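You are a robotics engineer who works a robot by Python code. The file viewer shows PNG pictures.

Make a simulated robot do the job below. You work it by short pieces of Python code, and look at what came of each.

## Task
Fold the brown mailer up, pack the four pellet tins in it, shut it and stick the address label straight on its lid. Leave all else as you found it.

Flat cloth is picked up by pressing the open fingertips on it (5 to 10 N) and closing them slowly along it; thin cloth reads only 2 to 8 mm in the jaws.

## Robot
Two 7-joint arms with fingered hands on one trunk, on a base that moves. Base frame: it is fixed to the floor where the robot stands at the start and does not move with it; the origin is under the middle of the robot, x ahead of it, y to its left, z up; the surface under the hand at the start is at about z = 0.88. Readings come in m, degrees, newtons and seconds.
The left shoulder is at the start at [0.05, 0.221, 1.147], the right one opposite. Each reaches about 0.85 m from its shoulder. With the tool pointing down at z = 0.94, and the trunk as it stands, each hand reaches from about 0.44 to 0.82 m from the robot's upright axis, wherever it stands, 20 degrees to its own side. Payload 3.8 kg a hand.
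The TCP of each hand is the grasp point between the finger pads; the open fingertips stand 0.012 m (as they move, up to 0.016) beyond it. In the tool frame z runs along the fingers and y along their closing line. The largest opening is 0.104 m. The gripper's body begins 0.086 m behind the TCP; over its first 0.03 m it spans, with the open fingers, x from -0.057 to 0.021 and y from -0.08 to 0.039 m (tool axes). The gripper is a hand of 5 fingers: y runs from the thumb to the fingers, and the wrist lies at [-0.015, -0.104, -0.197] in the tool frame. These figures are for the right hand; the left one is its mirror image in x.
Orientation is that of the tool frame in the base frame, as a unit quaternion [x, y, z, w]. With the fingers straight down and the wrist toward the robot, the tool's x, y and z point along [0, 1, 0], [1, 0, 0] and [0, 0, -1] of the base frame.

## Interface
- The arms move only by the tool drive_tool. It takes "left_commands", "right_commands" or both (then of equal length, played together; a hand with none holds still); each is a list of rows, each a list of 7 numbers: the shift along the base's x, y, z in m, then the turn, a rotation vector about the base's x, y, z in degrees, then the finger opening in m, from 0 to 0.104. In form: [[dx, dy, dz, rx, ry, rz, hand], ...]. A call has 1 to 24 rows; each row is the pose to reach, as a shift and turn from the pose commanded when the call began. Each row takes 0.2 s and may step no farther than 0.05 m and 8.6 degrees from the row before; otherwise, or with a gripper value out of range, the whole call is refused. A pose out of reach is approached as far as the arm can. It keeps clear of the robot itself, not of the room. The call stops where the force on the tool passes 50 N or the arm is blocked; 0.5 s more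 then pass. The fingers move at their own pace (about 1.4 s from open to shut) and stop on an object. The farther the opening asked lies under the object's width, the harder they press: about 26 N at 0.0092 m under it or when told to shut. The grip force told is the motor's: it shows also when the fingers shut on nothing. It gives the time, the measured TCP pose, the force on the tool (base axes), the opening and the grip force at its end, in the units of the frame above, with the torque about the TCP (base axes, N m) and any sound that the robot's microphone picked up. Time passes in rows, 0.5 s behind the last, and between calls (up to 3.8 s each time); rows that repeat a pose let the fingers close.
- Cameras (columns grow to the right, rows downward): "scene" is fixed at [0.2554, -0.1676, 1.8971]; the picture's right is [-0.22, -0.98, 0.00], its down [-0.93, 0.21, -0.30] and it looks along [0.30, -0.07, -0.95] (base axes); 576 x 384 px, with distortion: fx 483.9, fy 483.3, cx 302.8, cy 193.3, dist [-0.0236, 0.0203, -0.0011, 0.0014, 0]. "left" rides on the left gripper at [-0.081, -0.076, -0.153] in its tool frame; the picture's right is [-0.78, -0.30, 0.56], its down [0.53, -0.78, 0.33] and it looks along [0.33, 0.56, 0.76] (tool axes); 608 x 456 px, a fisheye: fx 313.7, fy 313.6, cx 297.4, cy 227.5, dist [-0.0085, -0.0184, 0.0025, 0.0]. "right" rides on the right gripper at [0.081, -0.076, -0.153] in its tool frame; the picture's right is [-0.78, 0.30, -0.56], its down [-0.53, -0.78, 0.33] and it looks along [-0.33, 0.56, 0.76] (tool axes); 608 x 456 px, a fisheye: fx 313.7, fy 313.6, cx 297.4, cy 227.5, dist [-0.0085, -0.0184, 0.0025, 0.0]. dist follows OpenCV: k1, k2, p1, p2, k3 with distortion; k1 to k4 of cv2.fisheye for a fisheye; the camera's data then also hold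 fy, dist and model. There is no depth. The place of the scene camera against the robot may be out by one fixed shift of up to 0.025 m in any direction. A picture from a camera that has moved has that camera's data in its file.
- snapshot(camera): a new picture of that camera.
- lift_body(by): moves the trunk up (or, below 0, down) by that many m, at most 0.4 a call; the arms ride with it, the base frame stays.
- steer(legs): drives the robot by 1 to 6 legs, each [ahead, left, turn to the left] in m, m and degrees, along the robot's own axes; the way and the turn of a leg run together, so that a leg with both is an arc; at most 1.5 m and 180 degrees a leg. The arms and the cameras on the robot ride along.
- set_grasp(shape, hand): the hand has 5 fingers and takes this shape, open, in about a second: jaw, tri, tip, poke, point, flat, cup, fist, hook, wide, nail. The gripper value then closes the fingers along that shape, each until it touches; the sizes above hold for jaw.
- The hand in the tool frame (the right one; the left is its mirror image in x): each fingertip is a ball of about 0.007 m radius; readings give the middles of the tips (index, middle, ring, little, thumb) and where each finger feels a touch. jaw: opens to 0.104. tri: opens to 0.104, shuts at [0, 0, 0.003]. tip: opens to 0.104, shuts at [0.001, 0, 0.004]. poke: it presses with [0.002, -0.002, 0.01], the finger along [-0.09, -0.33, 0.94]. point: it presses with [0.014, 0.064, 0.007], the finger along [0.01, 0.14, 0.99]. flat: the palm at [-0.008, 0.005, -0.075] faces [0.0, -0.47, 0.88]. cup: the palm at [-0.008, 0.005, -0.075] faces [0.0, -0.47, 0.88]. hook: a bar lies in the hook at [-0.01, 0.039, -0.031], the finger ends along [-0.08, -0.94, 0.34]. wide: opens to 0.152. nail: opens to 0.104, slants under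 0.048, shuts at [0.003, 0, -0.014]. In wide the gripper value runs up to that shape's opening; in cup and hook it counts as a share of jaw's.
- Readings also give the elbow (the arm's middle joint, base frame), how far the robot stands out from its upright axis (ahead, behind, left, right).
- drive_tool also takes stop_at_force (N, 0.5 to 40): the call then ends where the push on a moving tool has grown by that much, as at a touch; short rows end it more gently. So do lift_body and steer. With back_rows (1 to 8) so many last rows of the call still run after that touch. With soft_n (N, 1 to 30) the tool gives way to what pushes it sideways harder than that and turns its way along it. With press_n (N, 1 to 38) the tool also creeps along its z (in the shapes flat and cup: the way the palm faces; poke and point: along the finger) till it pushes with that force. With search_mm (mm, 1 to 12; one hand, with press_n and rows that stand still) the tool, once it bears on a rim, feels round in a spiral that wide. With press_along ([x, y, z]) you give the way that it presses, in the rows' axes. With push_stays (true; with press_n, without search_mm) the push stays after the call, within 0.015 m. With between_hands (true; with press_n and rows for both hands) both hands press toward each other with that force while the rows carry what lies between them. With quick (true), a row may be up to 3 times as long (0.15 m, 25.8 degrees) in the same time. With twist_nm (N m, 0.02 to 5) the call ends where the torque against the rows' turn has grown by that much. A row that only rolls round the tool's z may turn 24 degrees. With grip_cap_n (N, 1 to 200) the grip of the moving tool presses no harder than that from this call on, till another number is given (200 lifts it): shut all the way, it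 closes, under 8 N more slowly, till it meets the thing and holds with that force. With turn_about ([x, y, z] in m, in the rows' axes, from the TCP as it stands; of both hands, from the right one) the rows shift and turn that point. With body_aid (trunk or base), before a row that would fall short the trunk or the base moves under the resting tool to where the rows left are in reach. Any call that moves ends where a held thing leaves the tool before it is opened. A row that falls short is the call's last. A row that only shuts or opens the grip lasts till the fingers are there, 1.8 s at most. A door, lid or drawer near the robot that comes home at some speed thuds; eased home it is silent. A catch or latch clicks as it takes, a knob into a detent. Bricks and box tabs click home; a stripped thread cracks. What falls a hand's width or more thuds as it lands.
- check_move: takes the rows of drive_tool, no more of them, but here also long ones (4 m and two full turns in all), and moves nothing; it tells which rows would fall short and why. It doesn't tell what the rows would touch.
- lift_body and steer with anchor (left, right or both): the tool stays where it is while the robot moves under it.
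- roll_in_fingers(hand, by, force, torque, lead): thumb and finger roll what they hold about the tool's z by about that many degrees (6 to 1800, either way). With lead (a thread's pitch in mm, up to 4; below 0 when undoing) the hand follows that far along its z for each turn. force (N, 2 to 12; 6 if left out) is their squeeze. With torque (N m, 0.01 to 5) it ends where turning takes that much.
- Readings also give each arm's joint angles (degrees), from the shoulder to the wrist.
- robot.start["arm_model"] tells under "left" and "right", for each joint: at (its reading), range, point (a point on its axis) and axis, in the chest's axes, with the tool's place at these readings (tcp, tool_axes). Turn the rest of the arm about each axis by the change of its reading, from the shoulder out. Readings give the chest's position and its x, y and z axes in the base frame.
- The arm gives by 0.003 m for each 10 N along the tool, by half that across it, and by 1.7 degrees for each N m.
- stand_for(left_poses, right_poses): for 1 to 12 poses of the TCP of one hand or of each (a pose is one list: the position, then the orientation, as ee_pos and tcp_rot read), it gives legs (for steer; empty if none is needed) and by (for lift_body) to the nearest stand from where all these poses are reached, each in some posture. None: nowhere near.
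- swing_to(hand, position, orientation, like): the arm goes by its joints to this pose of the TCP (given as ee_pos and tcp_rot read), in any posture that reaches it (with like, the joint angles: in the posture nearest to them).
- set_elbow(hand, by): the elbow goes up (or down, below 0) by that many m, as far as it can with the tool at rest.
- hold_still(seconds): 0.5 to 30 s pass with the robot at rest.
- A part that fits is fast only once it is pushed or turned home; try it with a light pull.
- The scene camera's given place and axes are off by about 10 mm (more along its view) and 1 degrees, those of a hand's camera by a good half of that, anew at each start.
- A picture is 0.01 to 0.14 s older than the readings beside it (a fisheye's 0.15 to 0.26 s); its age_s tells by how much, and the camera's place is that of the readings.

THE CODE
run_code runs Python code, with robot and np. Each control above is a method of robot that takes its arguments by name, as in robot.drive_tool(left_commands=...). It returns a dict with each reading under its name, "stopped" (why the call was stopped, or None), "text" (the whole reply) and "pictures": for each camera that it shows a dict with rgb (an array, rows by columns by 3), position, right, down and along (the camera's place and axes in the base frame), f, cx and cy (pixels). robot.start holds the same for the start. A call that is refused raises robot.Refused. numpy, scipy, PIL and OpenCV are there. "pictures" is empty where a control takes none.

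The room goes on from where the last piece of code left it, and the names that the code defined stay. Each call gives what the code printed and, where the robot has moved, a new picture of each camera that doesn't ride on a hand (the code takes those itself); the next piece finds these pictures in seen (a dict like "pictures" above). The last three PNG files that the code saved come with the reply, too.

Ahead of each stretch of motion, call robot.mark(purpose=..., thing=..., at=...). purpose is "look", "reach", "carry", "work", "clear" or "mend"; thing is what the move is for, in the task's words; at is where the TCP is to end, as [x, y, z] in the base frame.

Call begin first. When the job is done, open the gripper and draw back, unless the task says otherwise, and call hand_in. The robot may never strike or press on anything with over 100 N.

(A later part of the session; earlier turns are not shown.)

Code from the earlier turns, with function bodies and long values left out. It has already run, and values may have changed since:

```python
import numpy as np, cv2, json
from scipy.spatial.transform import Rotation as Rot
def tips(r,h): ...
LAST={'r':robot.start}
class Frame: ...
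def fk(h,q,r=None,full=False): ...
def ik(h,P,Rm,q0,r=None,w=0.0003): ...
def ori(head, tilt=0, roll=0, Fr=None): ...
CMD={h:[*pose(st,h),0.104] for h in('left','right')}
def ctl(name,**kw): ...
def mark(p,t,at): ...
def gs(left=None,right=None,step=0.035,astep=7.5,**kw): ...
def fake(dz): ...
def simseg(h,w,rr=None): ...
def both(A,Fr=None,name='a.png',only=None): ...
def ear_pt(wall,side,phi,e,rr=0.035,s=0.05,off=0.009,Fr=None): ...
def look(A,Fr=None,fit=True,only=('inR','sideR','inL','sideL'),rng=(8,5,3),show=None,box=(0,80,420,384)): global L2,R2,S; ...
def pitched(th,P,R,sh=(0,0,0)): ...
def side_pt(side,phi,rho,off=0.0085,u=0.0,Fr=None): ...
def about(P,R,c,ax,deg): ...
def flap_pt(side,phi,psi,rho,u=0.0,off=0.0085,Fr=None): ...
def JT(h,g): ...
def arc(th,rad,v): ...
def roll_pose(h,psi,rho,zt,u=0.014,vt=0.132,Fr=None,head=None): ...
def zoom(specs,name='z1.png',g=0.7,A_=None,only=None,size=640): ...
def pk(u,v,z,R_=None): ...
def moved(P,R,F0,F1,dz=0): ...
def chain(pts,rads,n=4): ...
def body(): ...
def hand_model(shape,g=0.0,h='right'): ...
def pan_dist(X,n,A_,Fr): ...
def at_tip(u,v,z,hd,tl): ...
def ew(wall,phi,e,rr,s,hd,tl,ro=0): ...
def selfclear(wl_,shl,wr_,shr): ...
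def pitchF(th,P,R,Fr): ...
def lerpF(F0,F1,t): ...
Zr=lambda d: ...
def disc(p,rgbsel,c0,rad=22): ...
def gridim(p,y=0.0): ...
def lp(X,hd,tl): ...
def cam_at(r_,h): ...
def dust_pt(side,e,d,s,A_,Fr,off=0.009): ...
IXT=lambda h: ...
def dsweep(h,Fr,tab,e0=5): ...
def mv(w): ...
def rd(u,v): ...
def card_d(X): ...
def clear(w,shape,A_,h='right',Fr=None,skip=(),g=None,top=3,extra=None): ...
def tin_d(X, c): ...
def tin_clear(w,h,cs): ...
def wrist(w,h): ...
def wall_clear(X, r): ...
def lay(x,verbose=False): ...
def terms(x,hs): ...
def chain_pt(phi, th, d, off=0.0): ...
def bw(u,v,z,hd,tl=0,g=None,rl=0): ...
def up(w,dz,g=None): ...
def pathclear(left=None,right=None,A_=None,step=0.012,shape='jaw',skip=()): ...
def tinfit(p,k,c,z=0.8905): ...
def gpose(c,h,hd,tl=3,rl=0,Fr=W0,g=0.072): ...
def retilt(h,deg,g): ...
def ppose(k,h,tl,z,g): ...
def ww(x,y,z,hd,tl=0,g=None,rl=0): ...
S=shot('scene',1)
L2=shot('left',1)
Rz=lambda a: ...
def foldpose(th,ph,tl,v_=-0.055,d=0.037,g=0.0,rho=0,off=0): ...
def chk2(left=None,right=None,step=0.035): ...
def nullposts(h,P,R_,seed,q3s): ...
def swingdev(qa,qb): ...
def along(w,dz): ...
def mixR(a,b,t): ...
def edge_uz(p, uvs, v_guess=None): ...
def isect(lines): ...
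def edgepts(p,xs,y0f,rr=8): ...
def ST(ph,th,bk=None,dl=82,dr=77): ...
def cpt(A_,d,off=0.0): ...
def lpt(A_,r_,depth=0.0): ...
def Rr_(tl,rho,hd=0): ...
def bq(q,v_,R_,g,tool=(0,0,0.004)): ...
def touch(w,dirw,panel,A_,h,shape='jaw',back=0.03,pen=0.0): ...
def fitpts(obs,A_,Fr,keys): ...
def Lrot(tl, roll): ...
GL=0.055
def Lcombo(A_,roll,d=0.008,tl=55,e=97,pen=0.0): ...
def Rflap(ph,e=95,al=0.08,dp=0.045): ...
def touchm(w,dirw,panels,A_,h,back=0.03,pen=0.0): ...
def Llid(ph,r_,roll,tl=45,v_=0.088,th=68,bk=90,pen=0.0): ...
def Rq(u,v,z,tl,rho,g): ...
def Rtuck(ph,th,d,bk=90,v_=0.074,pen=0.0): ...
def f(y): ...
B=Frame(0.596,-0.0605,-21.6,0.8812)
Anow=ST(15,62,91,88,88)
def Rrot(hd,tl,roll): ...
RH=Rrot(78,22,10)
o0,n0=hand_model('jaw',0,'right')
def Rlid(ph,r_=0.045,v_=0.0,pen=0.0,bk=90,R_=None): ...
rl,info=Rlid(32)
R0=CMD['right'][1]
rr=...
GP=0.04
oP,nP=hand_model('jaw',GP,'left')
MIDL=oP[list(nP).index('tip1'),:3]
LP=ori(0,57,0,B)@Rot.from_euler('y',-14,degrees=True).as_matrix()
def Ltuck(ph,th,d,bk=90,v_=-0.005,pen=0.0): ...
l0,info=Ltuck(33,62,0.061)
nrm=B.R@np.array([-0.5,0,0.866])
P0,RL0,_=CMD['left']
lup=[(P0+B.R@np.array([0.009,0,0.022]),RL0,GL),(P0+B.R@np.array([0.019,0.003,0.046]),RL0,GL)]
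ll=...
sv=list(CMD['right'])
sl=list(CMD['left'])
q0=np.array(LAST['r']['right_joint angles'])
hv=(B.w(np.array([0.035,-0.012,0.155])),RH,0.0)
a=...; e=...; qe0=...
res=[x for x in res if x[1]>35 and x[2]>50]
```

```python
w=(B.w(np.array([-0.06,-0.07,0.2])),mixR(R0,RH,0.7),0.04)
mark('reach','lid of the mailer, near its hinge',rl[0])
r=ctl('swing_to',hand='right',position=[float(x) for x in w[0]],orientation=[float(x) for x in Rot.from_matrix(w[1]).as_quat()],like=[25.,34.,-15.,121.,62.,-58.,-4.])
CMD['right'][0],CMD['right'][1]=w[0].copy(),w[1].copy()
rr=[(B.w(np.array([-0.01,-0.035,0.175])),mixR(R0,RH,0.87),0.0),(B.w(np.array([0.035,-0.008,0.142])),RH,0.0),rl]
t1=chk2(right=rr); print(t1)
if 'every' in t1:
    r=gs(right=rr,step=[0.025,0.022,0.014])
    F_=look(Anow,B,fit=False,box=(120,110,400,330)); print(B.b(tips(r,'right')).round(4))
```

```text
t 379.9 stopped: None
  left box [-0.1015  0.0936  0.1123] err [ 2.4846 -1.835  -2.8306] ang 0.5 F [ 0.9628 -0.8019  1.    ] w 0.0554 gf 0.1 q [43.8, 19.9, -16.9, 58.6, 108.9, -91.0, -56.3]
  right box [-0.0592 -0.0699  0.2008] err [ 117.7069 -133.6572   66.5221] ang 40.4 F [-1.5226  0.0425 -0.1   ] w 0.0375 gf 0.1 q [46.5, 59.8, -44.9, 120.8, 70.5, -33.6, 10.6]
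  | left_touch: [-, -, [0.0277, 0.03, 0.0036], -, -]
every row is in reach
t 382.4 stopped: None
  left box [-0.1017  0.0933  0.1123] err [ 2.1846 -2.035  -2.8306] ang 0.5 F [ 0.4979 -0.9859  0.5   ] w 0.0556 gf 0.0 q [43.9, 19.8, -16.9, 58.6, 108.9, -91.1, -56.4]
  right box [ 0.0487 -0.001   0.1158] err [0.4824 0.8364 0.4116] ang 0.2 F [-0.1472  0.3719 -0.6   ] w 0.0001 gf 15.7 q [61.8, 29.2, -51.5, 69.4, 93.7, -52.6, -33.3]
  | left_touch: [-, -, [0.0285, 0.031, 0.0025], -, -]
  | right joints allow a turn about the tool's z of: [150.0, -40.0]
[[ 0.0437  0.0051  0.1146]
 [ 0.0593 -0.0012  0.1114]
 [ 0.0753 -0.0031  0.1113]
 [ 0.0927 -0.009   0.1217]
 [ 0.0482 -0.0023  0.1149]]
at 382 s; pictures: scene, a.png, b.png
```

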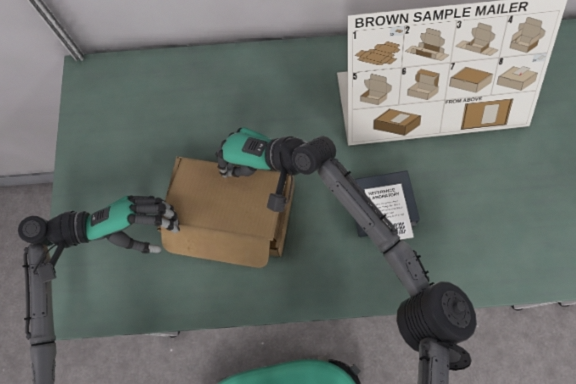

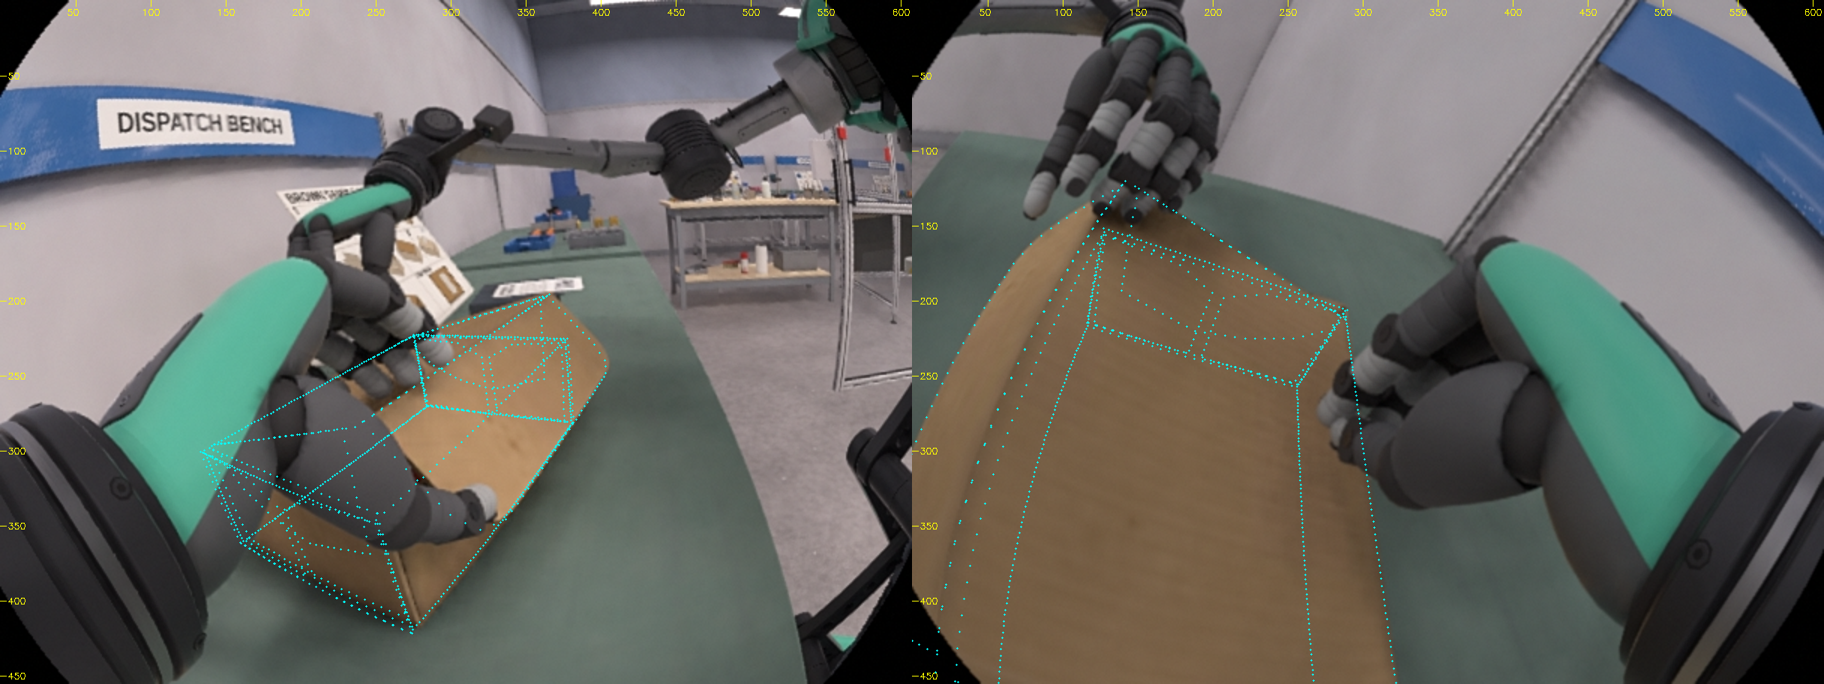

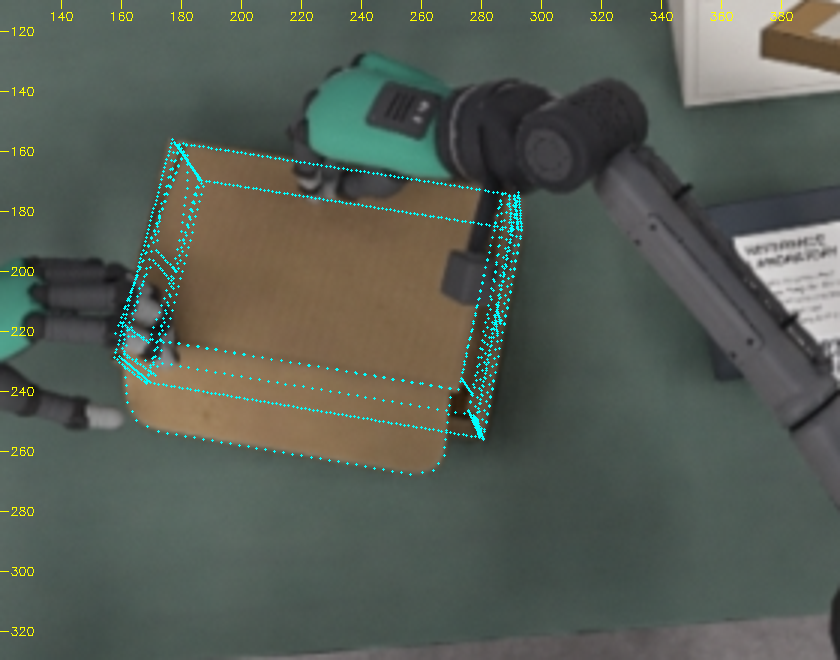

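```python
rl2=up(rl,-0.0025)
t1=chk2(left=lup+ll); print(t1)
if 'every' in t1:
    mark('reach','tuck flap of the mailer (the right hand keeps the lid down)',ll[-1][0])
    r=gs(left=lup+ll,right=[rl2],step=[0.009,0.01,0.015,0.025,0.025,0.016])
    A1=ST(33,62,90,88,88)
    F_=look(A1,B,fit=False,box=(120,110,400,330)); print(B.b(tips(r,'right')).round(4),B.b(tips(r,'left')).round(4))
```

```text
every row is in reach
t 386.7 stopped: None
  left box [-0.1311 -0.0155  0.1263] err [ 1.3976 -1.4575 -2.7792] ang 0.8 F [-0.1298  0.0562  0.1   ] w 0.0405 gf 0.1 q [-12.4, 9.3, -19.3, 126.5, 42.8, -17.1, -29.3]
  right box [ 0.0496 -0.0007  0.1136] err [1.4824 0.7364 0.7116] ang 0.2 F [ 0.5192 -0.2247  0.3   ] w 0.0001 gf 16.3 q [61.7, 29.1, -51.5, 69.1, 93.7, -52.5, -33.5]
  | left joints allow a turn about the tool's z of: [300.0, -10.0]
  | right joints allow a turn about the tool's z of: [150.0, -40.0]
[[ 0.0447  0.0054  0.1124]
 [ 0.0603 -0.001   0.1092]
 [ 0.0763 -0.0028  0.1091]
 [ 0.0937 -0.0088  0.1195]
 [ 0.0504 -0.0017  0.1114]] [[-0.1154 -0.0225  0.1481]
 [-0.1112 -0.0059  0.1452]
 [-0.1094  0.0106  0.145 ]
 [-0.1171  0.0288  0.1525]
 [-0.1443 -0.016   0.1015]]
at 387 s; pictures: scene, a.png, b.png
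```

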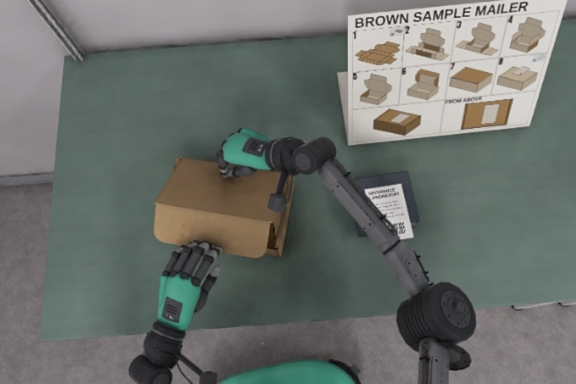

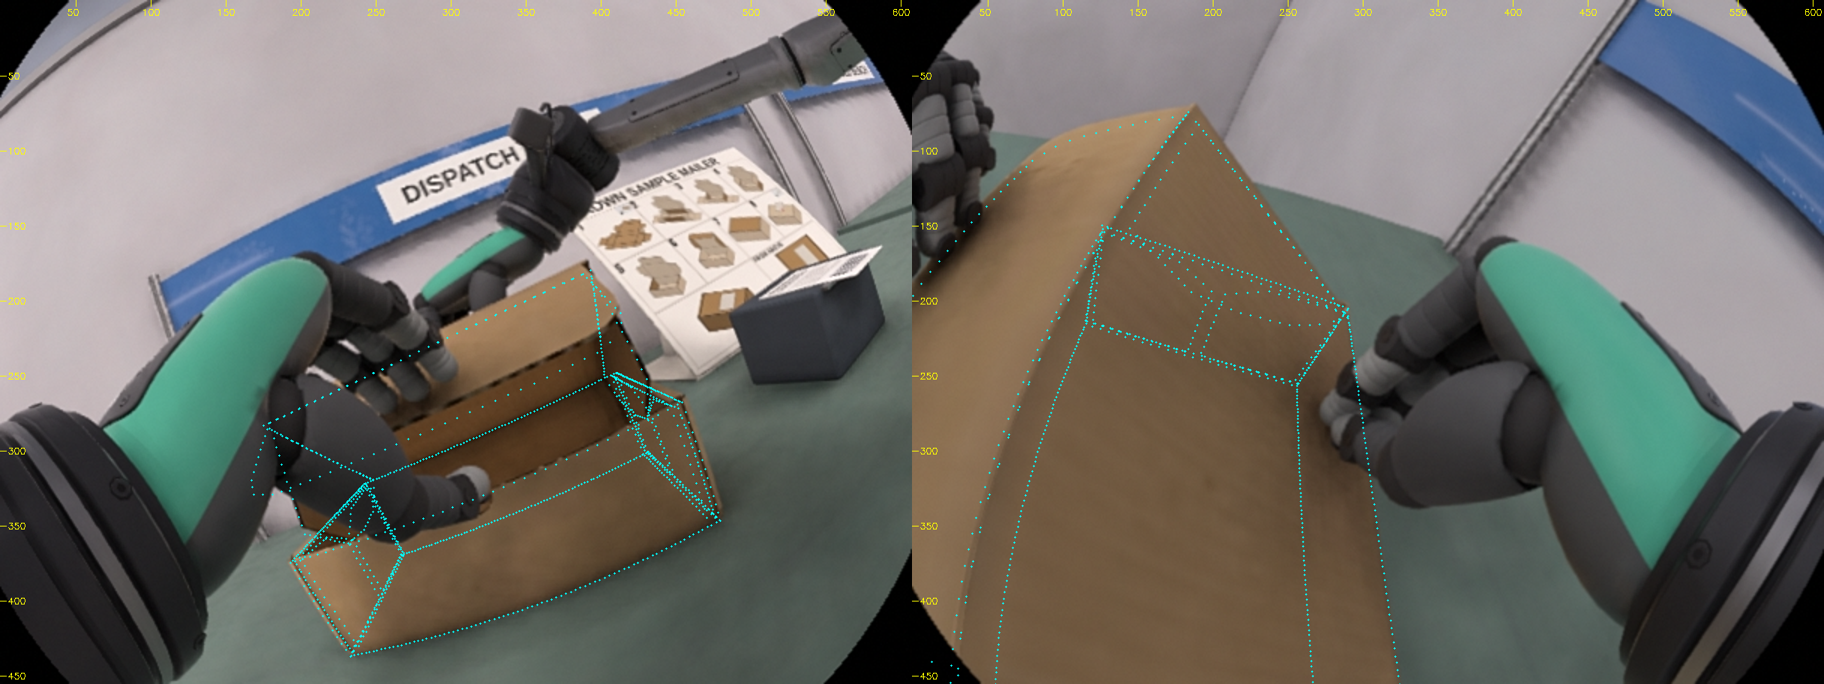

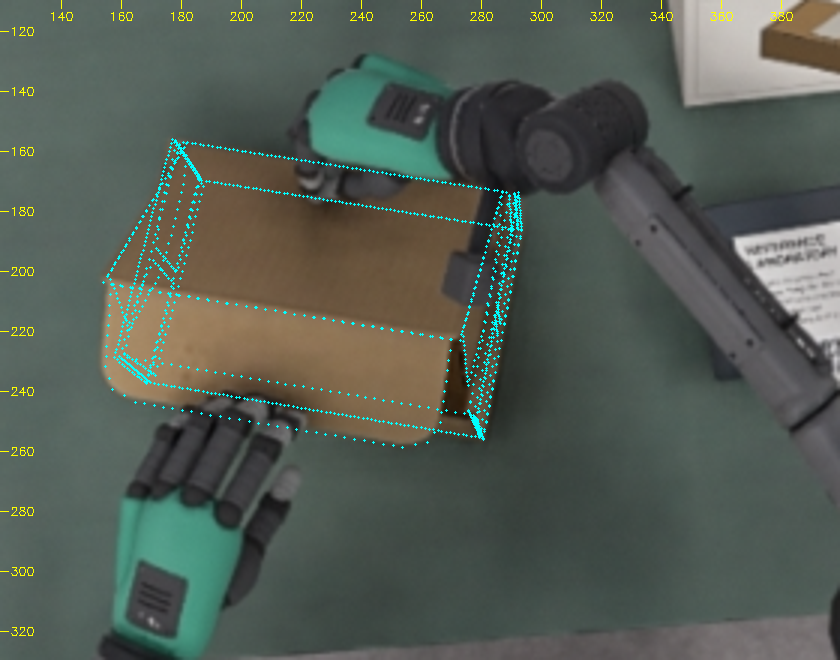

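```python
corL=B.R@np.array([-0.001,0.001,0.0022])
def LT(ph,th,d,bk=90,pen=0.0):
    w,info=Ltuck(ph,th,d,bk,pen=pen); return (w[0]+corL,w[1],GP)
lt=[LT(33,61,0.063),LT(32,75,0.062,pen=0.0003),LT(32,88,0.059,pen=0.001)]
rl3=up(rl,-0.0055)
print(chk2(left=lt+[LT(32,106,0.052)],right=[rl3]))
mark('work','tuck flap of the mailer',LT(32,106,0.052)[0])
r=gs(left=lt,right=[rl3],step=0.005)
A1=ST(32,88,90,88,88)
F_=look(A1,B,fit=False,box=(120,110,400,330)); print(B.b(tips(r,'right')).round(4),B.b(tips(r,'left')).round(4))
```

```text
every row is in reach
t 388.8 stopped: None
  left box [-0.1111 -0.0138  0.0974] err [ 1.9469 -0.8487 -1.4315] ang 0.4 F [-0.9859 -0.4979  1.    ] w 0.0404 gf 0.0 q [-8.3, 12.2, -22.4, 118.7, 45.7, -10.2, -30.1]
  right box [ 0.0496 -0.0011  0.1096] err [ 1.2824  0.3364 -0.2884] ang 0.2 F [ 0.7787 -0.337   0.8   ] w 0.0001 gf 15.7 q [61.3, 29.0, -51.4, 68.9, 93.7, -52.4, -33.9]
  | left_touch: [-, [0.0151, 0.0247, 0.0123], [0.0306, 0.0264, 0.008], -, -]
  | left joints allow a turn about the tool's z of: [300.0, -10.0]
  | right joints allow a turn about the tool's z of: [150.0, -40.0]
[[ 0.0447  0.007   0.1077]
 [ 0.0603 -0.0014  0.1052]
 [ 0.0763 -0.0033  0.1051]
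 [ 0.0937 -0.0092  0.1155]
 [ 0.0503 -0.0022  0.1074]] [[-0.0955 -0.0205  0.1192]
 [-0.0914 -0.0039  0.1163]
 [-0.091   0.0135  0.117 ]
 [-0.0977  0.0307  0.1236]
 [-0.1242 -0.0144  0.0725]]
at 389 s; pictures: scene, a.png, b.png
```

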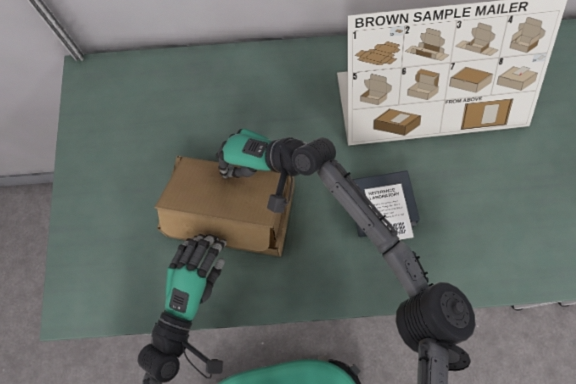

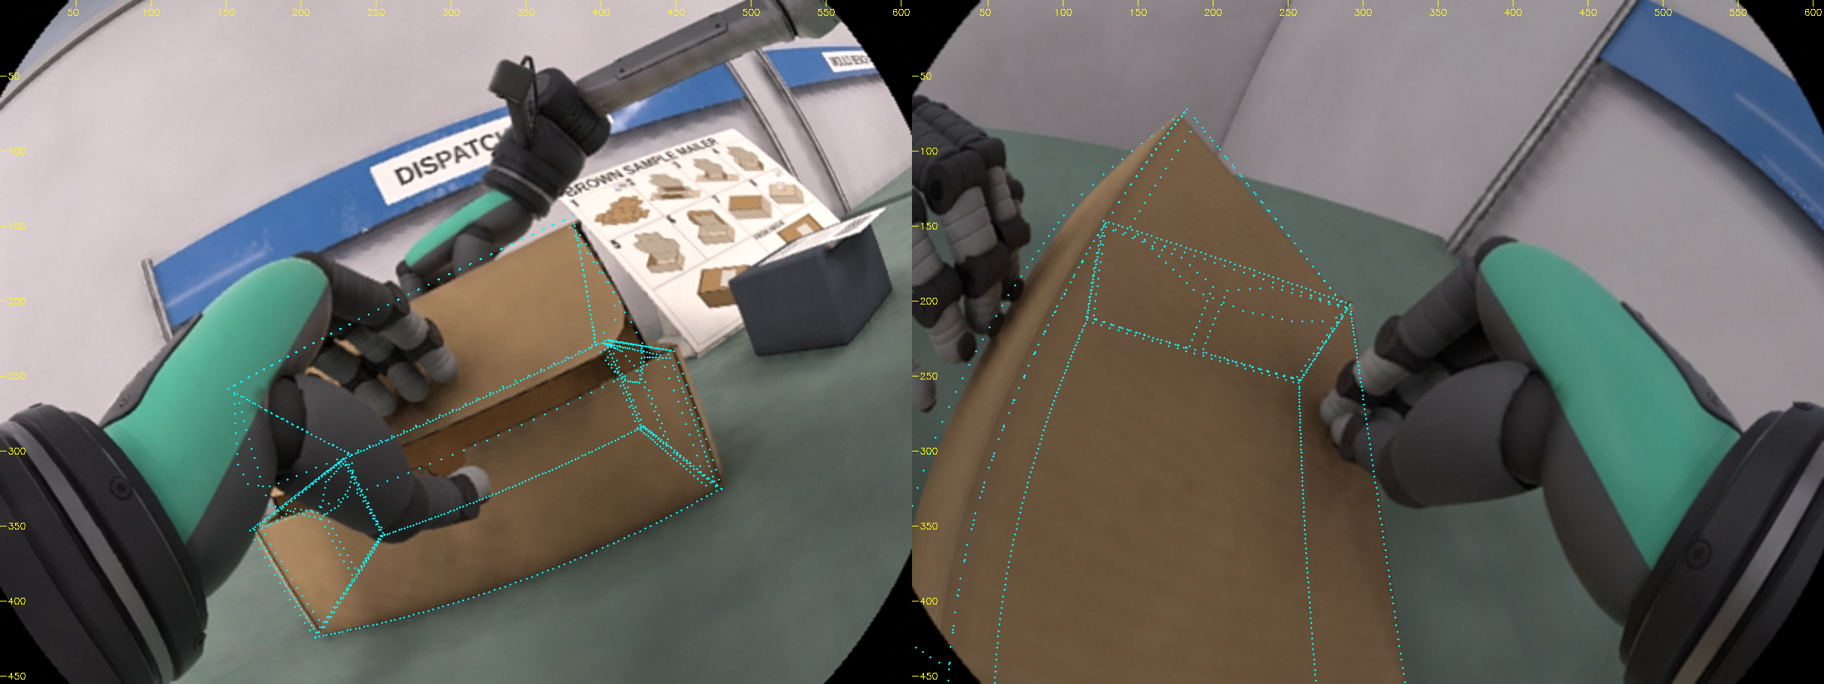

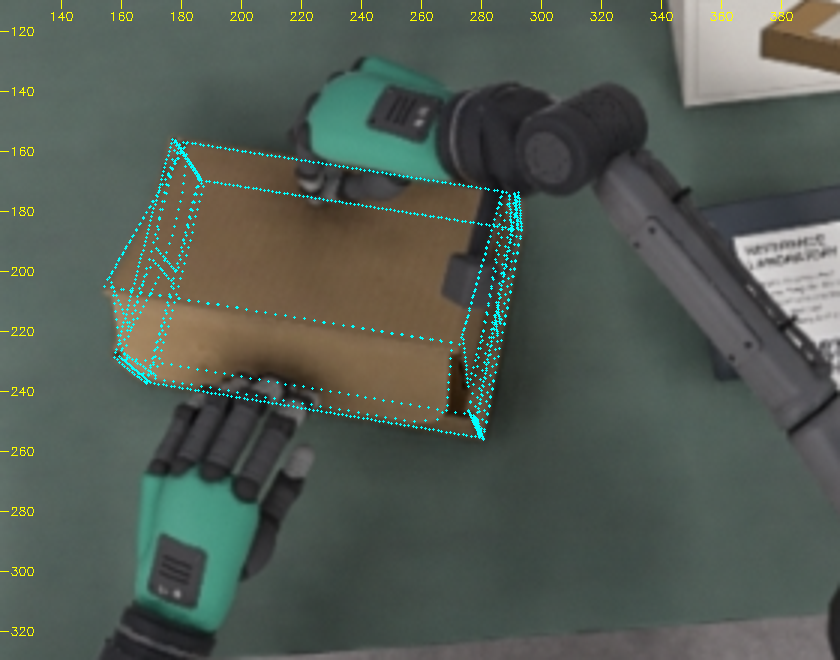

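```python
def sh(h,du,dv,dz,g=None,base=None):
    P,R_,g0=base or CMD[h]; return (P+B.R@np.array([du,dv,dz]),R_,g0 if g is None else g)
w=[sh('left',0.008,0,-0.0008),sh('left',0.0158,0,-0.003)]
mark('work','tuck flap of the mailer',w[-1][0])
r=gs(left=w,step=0.004)
A1=ST(31,106,90,88,88)
F_=look(A1,B,fit=False,box=(120,110,400,330)); print(B.b(tips(r,'right')).round(4),B.b(tips(r,'left')).round(4))
zoom([(L2,B.w(np.array([-0.075,-0.095,0.085])),24),(L2,B.w(np.array([-0.075,0.0,0.085])),24),(S,B.w(np.array([-0.075,-0.09,0.09])),6)],'c.png')
```

```text
t 390.3 stopped: None
  left box [-0.095  -0.0142  0.0932] err [ 2.1565 -1.3324 -2.6315] ang 0.4 F [-2.8011  0.8269  0.1   ] w 0.0406 gf 0.1 q [-5.4, 11.4, -23.0, 115.5, 45.9, -9.9, -29.9]
  right box [ 0.0492 -0.0023  0.1109] err [ 0.4824 -0.6636  1.0116] ang 0.2 F [ 1.3715 -0.7476  2.    ] w 0.0001 gf 16.0 q [61.4, 29.0, -51.4, 68.9, 93.7, -52.4, -33.9]
  | left_touch: [-, -, [0.0312, 0.0258, 0.0078], -, -]
  | left joints allow a turn about the tool's z of: [300.0, -10.0]
[[ 0.0443  0.0057  0.109 ]
 [ 0.0599 -0.0026  0.1065]
 [ 0.0759 -0.0045  0.1064]
 [ 0.0933 -0.0104  0.1168]
 [ 0.0503 -0.0037  0.1092]] [[-0.0792 -0.0208  0.115 ]
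 [-0.0745 -0.0049  0.1131]
 [-0.075   0.012   0.1119]
 [-0.0815  0.0304  0.1193]
 [-0.1081 -0.0148  0.0684]]
at 390 s; pictures: scene, a.png, b.png, c.png
```

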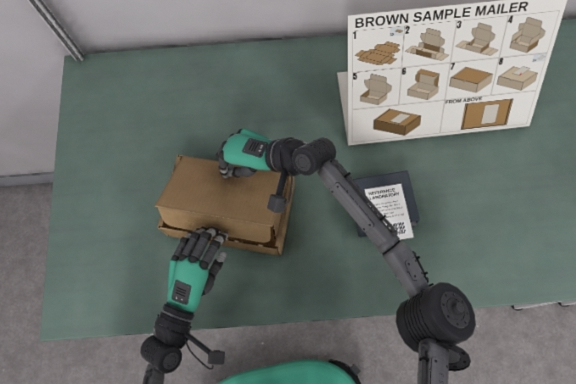

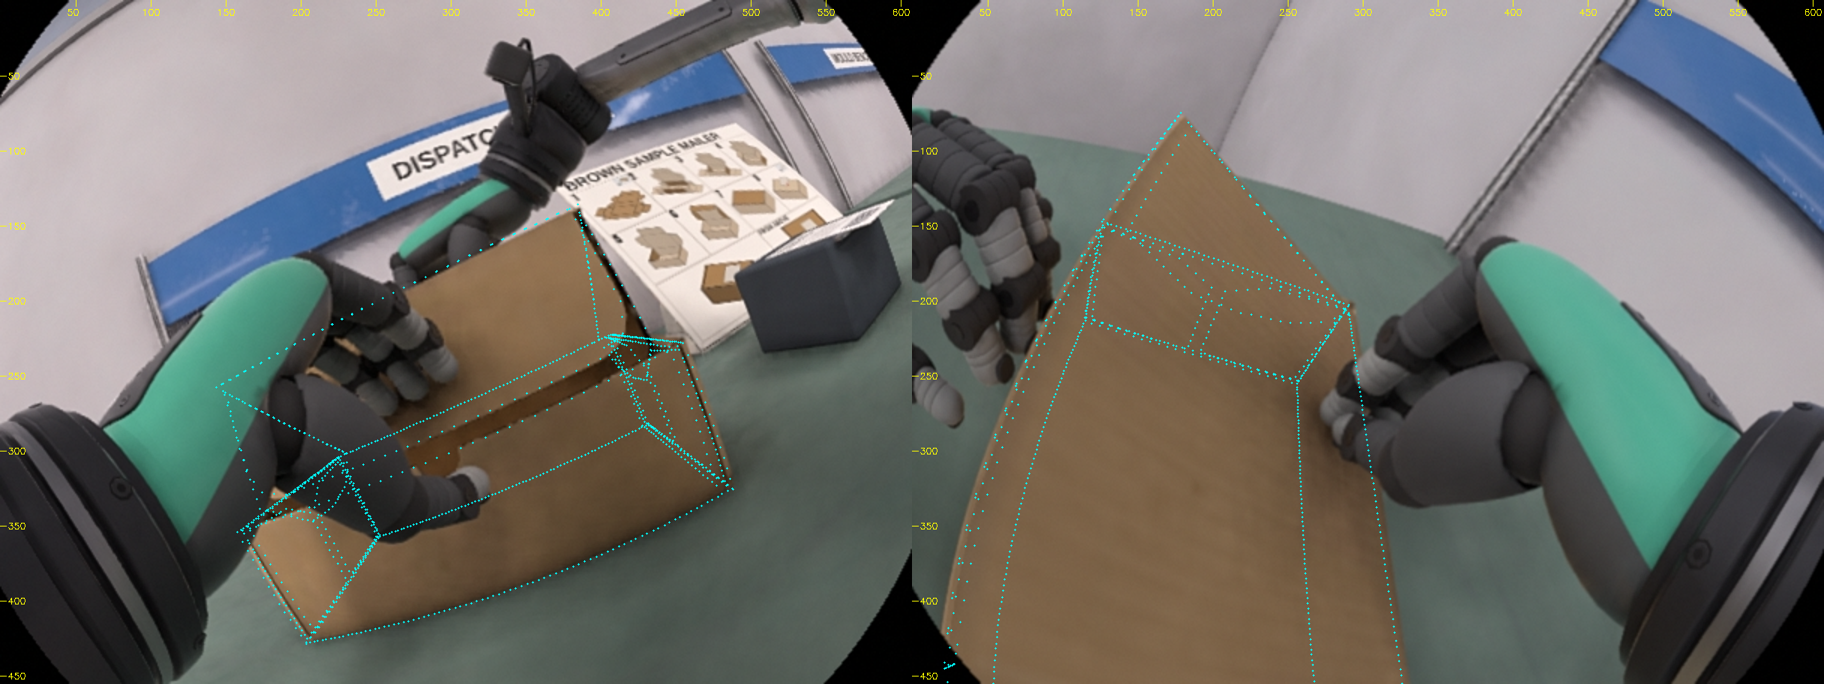

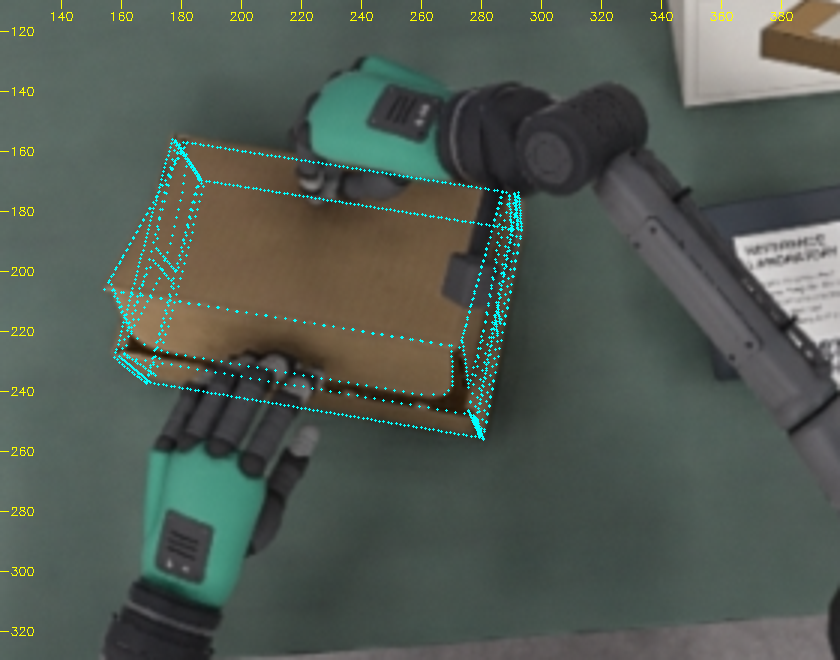

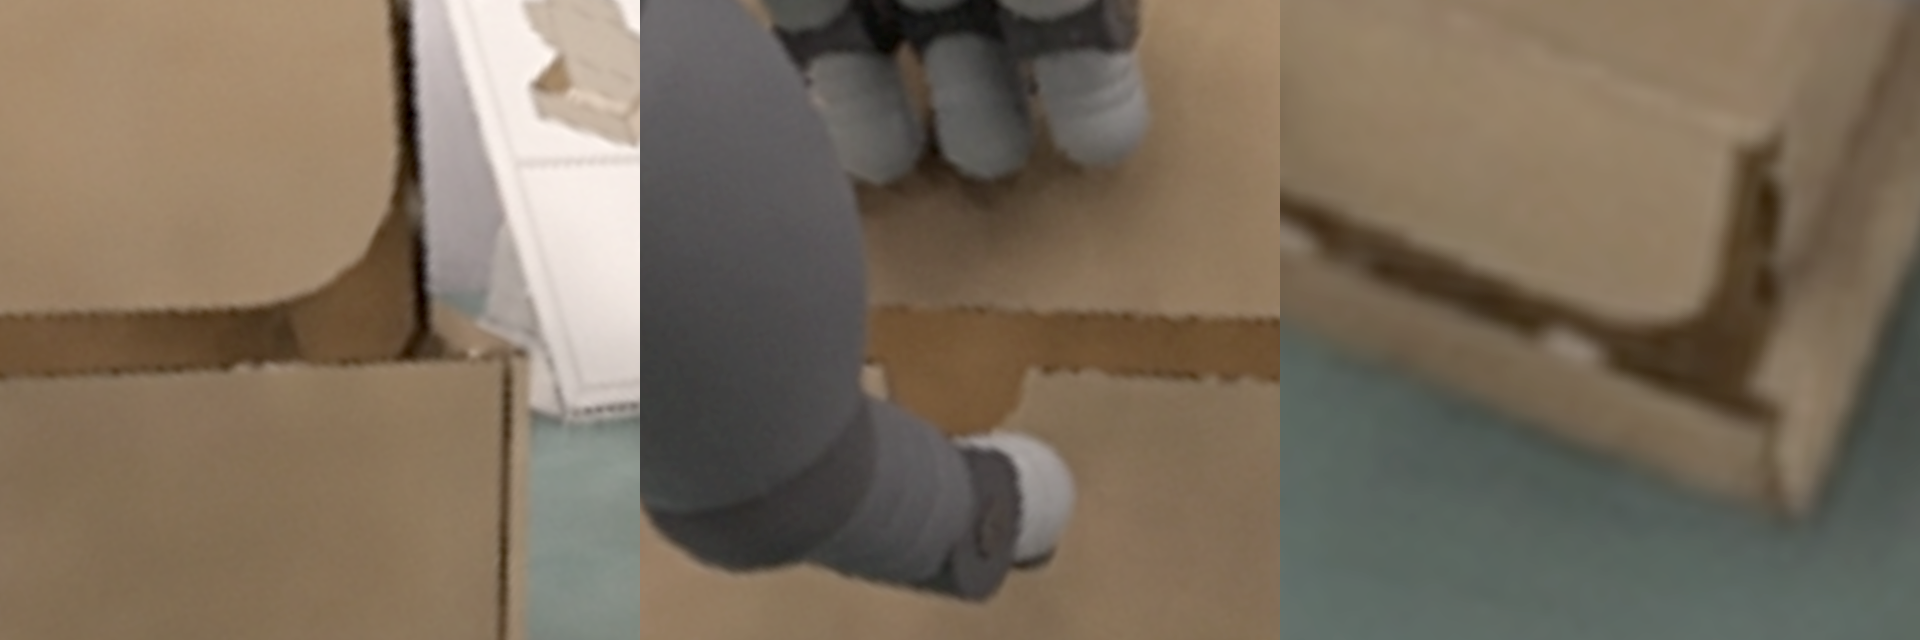

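```python
wl_=[sh('left',0.0,0,-0.005),sh('left',-0.0005,0,-0.011)]
wr_=[sh('right',-0.002,0,-0.0045),sh('right',-0.004,0,-0.009)]
mark('work','lid and tuck flap of the mailer',wr_[-1][0])
r=gs(left=wl_,right=wr_,step=0.002,stop_at_force=14)
A1=ST(23,107,90,88,88)
F_=look(A1,B,fit=False,box=(120,110,400,330)); print(B.b(tips(r,'right')).round(4),B.b(tips(r,'left')).round(4))
zoom([(L2,B.w(np.array([-0.075,-0.095,0.085])),24),(L2,B.w(np.array([-0.075,0.0,0.085])),24),(S,B.w(np.array([-0.075,-0.09,0.09])),6)],'c.png')
```

```text
t 392.2 stopped: None
  left box [-0.0977 -0.0152  0.0808] err [-0.2786 -1.5164 -4.0315] ang 0.3 F [-3.4538  0.0307 -0.8   ] w 0.0406 gf 0.0 q [-5.0, 13.2, -24.4, 113.9, 46.9, -7.3, -29.9]
  right box [ 0.0473 -0.0017  0.1046] err [ 2.7015 -0.8361  3.7116] ang 0.5 F [ 2.8709 -2.0899  8.4   ] w 0.0001 gf 15.5 q [60.4, 29.3, -51.3, 69.8, 93.5, -51.6, -33.9]
  | left_touch: [-, -, [0.0328, 0.0262, 0.0088], -, -]
  | right_touch: [-, -, -, -, [-0.0004, 0.0003, 0.0056]]
  | left joints allow a turn about the tool's z of: [300.0, -10.0]
  | right joints allow a turn about the tool's z of: [150.0, -40.0]
[[ 0.0425  0.0064  0.1027]
 [ 0.058  -0.002   0.1002]
 [ 0.074  -0.0039  0.1002]
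 [ 0.0914 -0.0099  0.1107]
 [ 0.0477 -0.0015  0.1039]] [[-0.0819 -0.0219  0.1025]
 [-0.0773 -0.0054  0.0995]
 [-0.0765  0.0117  0.0991]
 [-0.0843  0.0293  0.107 ]
 [-0.1109 -0.0159  0.056 ]]
at 392 s; pictures: scene, a.png, b.png, c.png
```

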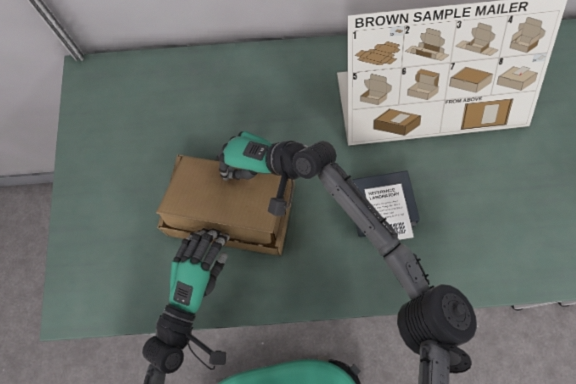

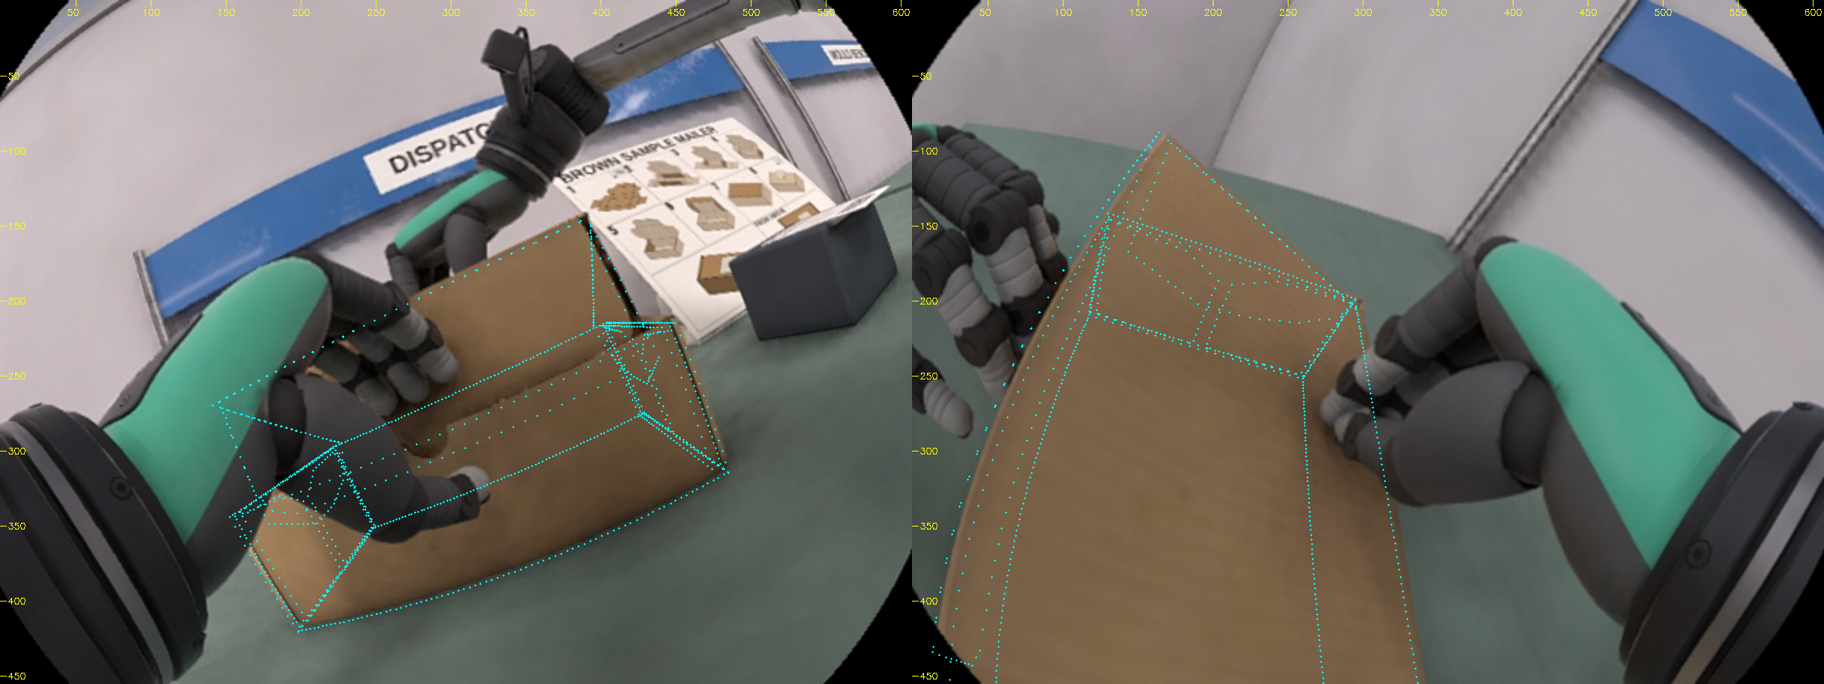

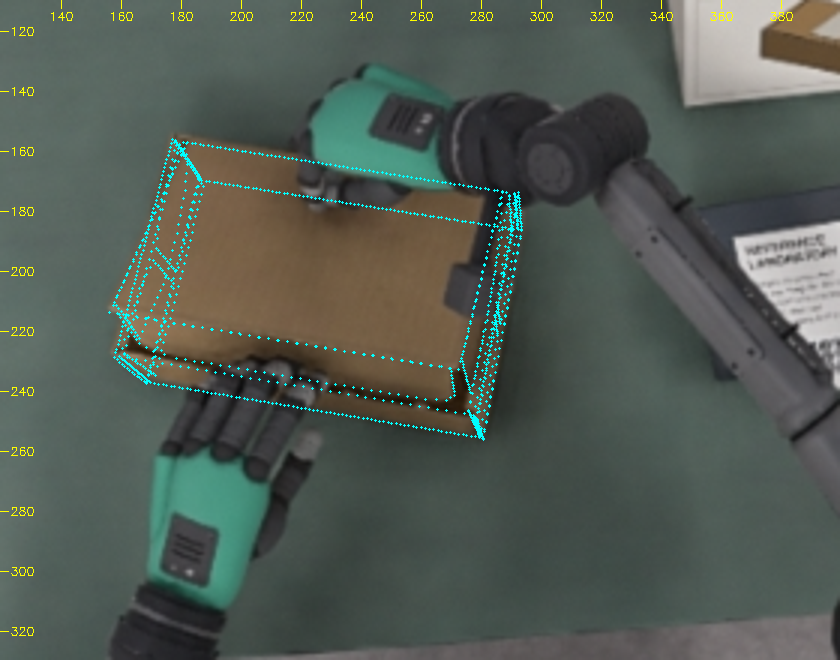

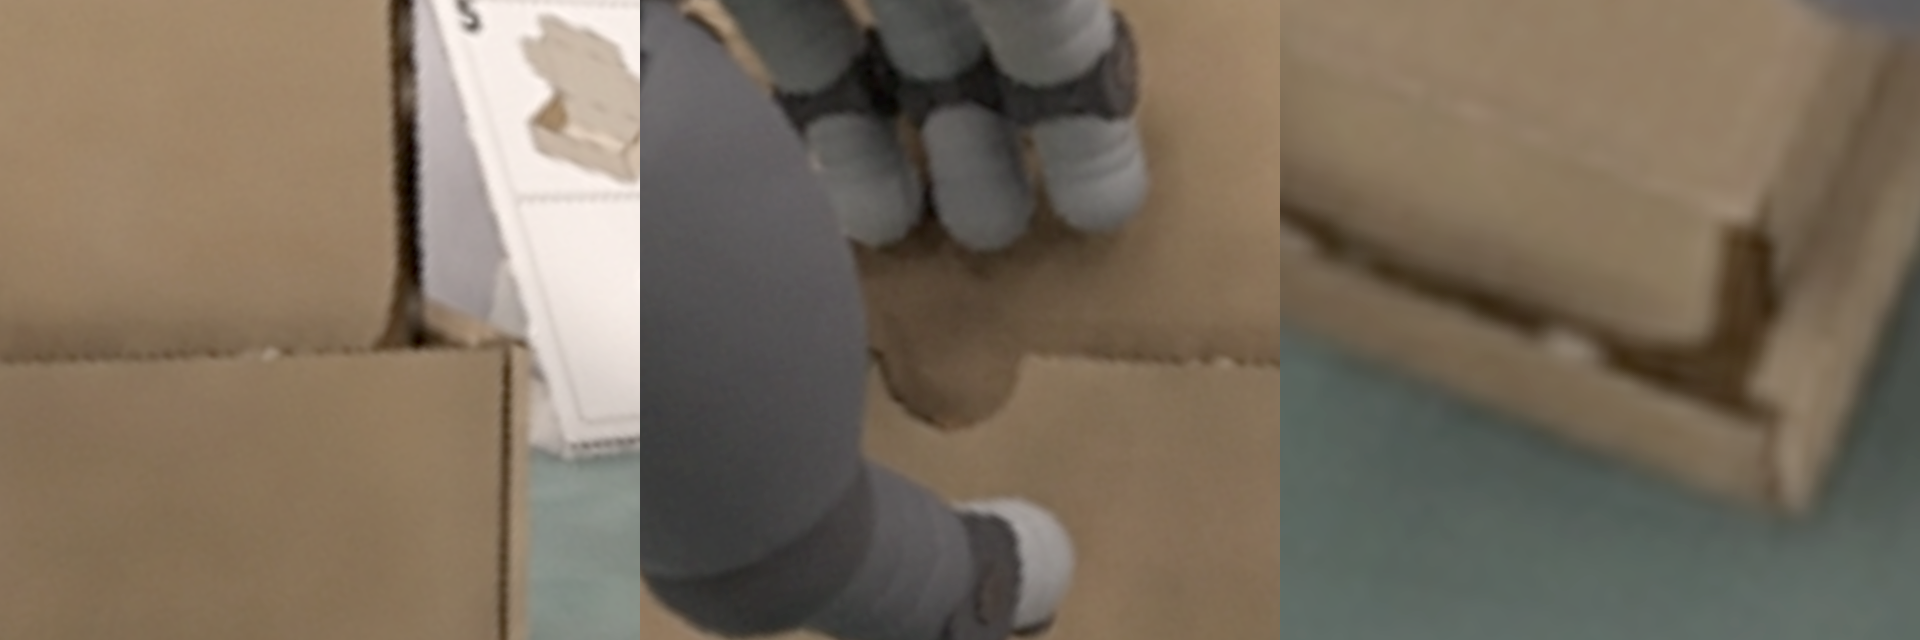

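```python
LD=ori(-42,10,0,B)
def Ltop(ph,r_=0.135,v_=0.015,pen=0.0):
    A_=ST(ph,100,89,88,88); w=bq(lpt(A_,r_,-0.0085),v_,LD,0.0,np.array([0,0,0.0035]))
    w,n_,c_=touchm(w,[0,0,-1],['lid'],A_,'left',back=0.02,pen=pen); return (w[0]+corL,w[1],0.0),n_
lt0,n_=Ltop(23.5); print(B.b(lt0[0]).round(4),n_)
P0=CMD['left'][0]
ll=[sh('left',-0.011,0,0.003),(B.w(np.array([-0.118,-0.008,0.125])),mixR(LP,LD,0.25),0.03),(B.w(np.array([-0.10,0.003,0.165])),mixR(LP,LD,0.6),0.008),(B.w(np.array([-0.065,0.012,0.168])),mixR(LP,LD,0.9),0.0),up(lt0,0.006)]
pathclear(left=ll,A_=ST(23.5,102,89,88,88))
dn=[Ltop(p)[0] for p in(18,12,6,0,-3)]
t1=chk2(left=ll+dn); print(t1,[selfclear(w,'jaw',tuple(CMD['right']),'jaw')[0] for w in dn])
if 'every' in t1:
    mark('reach','lid of the mailer, at its front edge',lt0[0])
    r=gs(left=ll,step=[0.005,0.02,0.022,0.022,0.012])
    A1=ST(23,102,89,88,88)
    F_=look(A1,B,fit=False,box=(120,110,400,330)); print(B.b(tips(r,'left')).round(4))
```

```text
[-0.0415  0.0164  0.1505] thtip
left 17 [(7, 'lid', 'thtip', 15), (9, 'tuck', 'thtip', 15), (22, 'front', 'tip1', 0), (57, 'table', 'thtip', 0), (69, 'base', 'thtip', 0), (77, 'dustL', 'thumb', 16), (97, 'dustR', 'tip0', 3)]
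self (33, 'fing2', 'body', 16)
every row is in reach [36, 38, 39, 39, 39]
t 395.5 stopped: None
  left box [-0.0401  0.0165  0.1538] err [ 1.3499 -0.4332 -2.6611] ang 0.7 F [ 0.5579  0.2209 -0.5   ] w 0.0 gf 20.1 q [48.8, 13.3, -28.4, 90.5, 56.9, -81.2, -24.0]
  right box [ 0.0454 -0.0025  0.1054] err [ 0.6015 -0.8361  4.5116] ang 0.3 F [ 3.2391 -3.0197  7.5   ] w 0.0001 gf 15.9 q [60.4, 29.4, -51.4, 69.9, 93.5, -51.6, -33.8]
  | left joints allow a turn about the tool's z of: [90.0, -110.0]
[[-0.043   0.0098  0.1513]
 [-0.0299  0.0219  0.1505]
 [-0.018   0.0344  0.1544]
 [-0.0084  0.0461  0.1674]
 [-0.0368  0.0154  0.1544]]
at 396 s; pictures: scene, a.png, b.png
```

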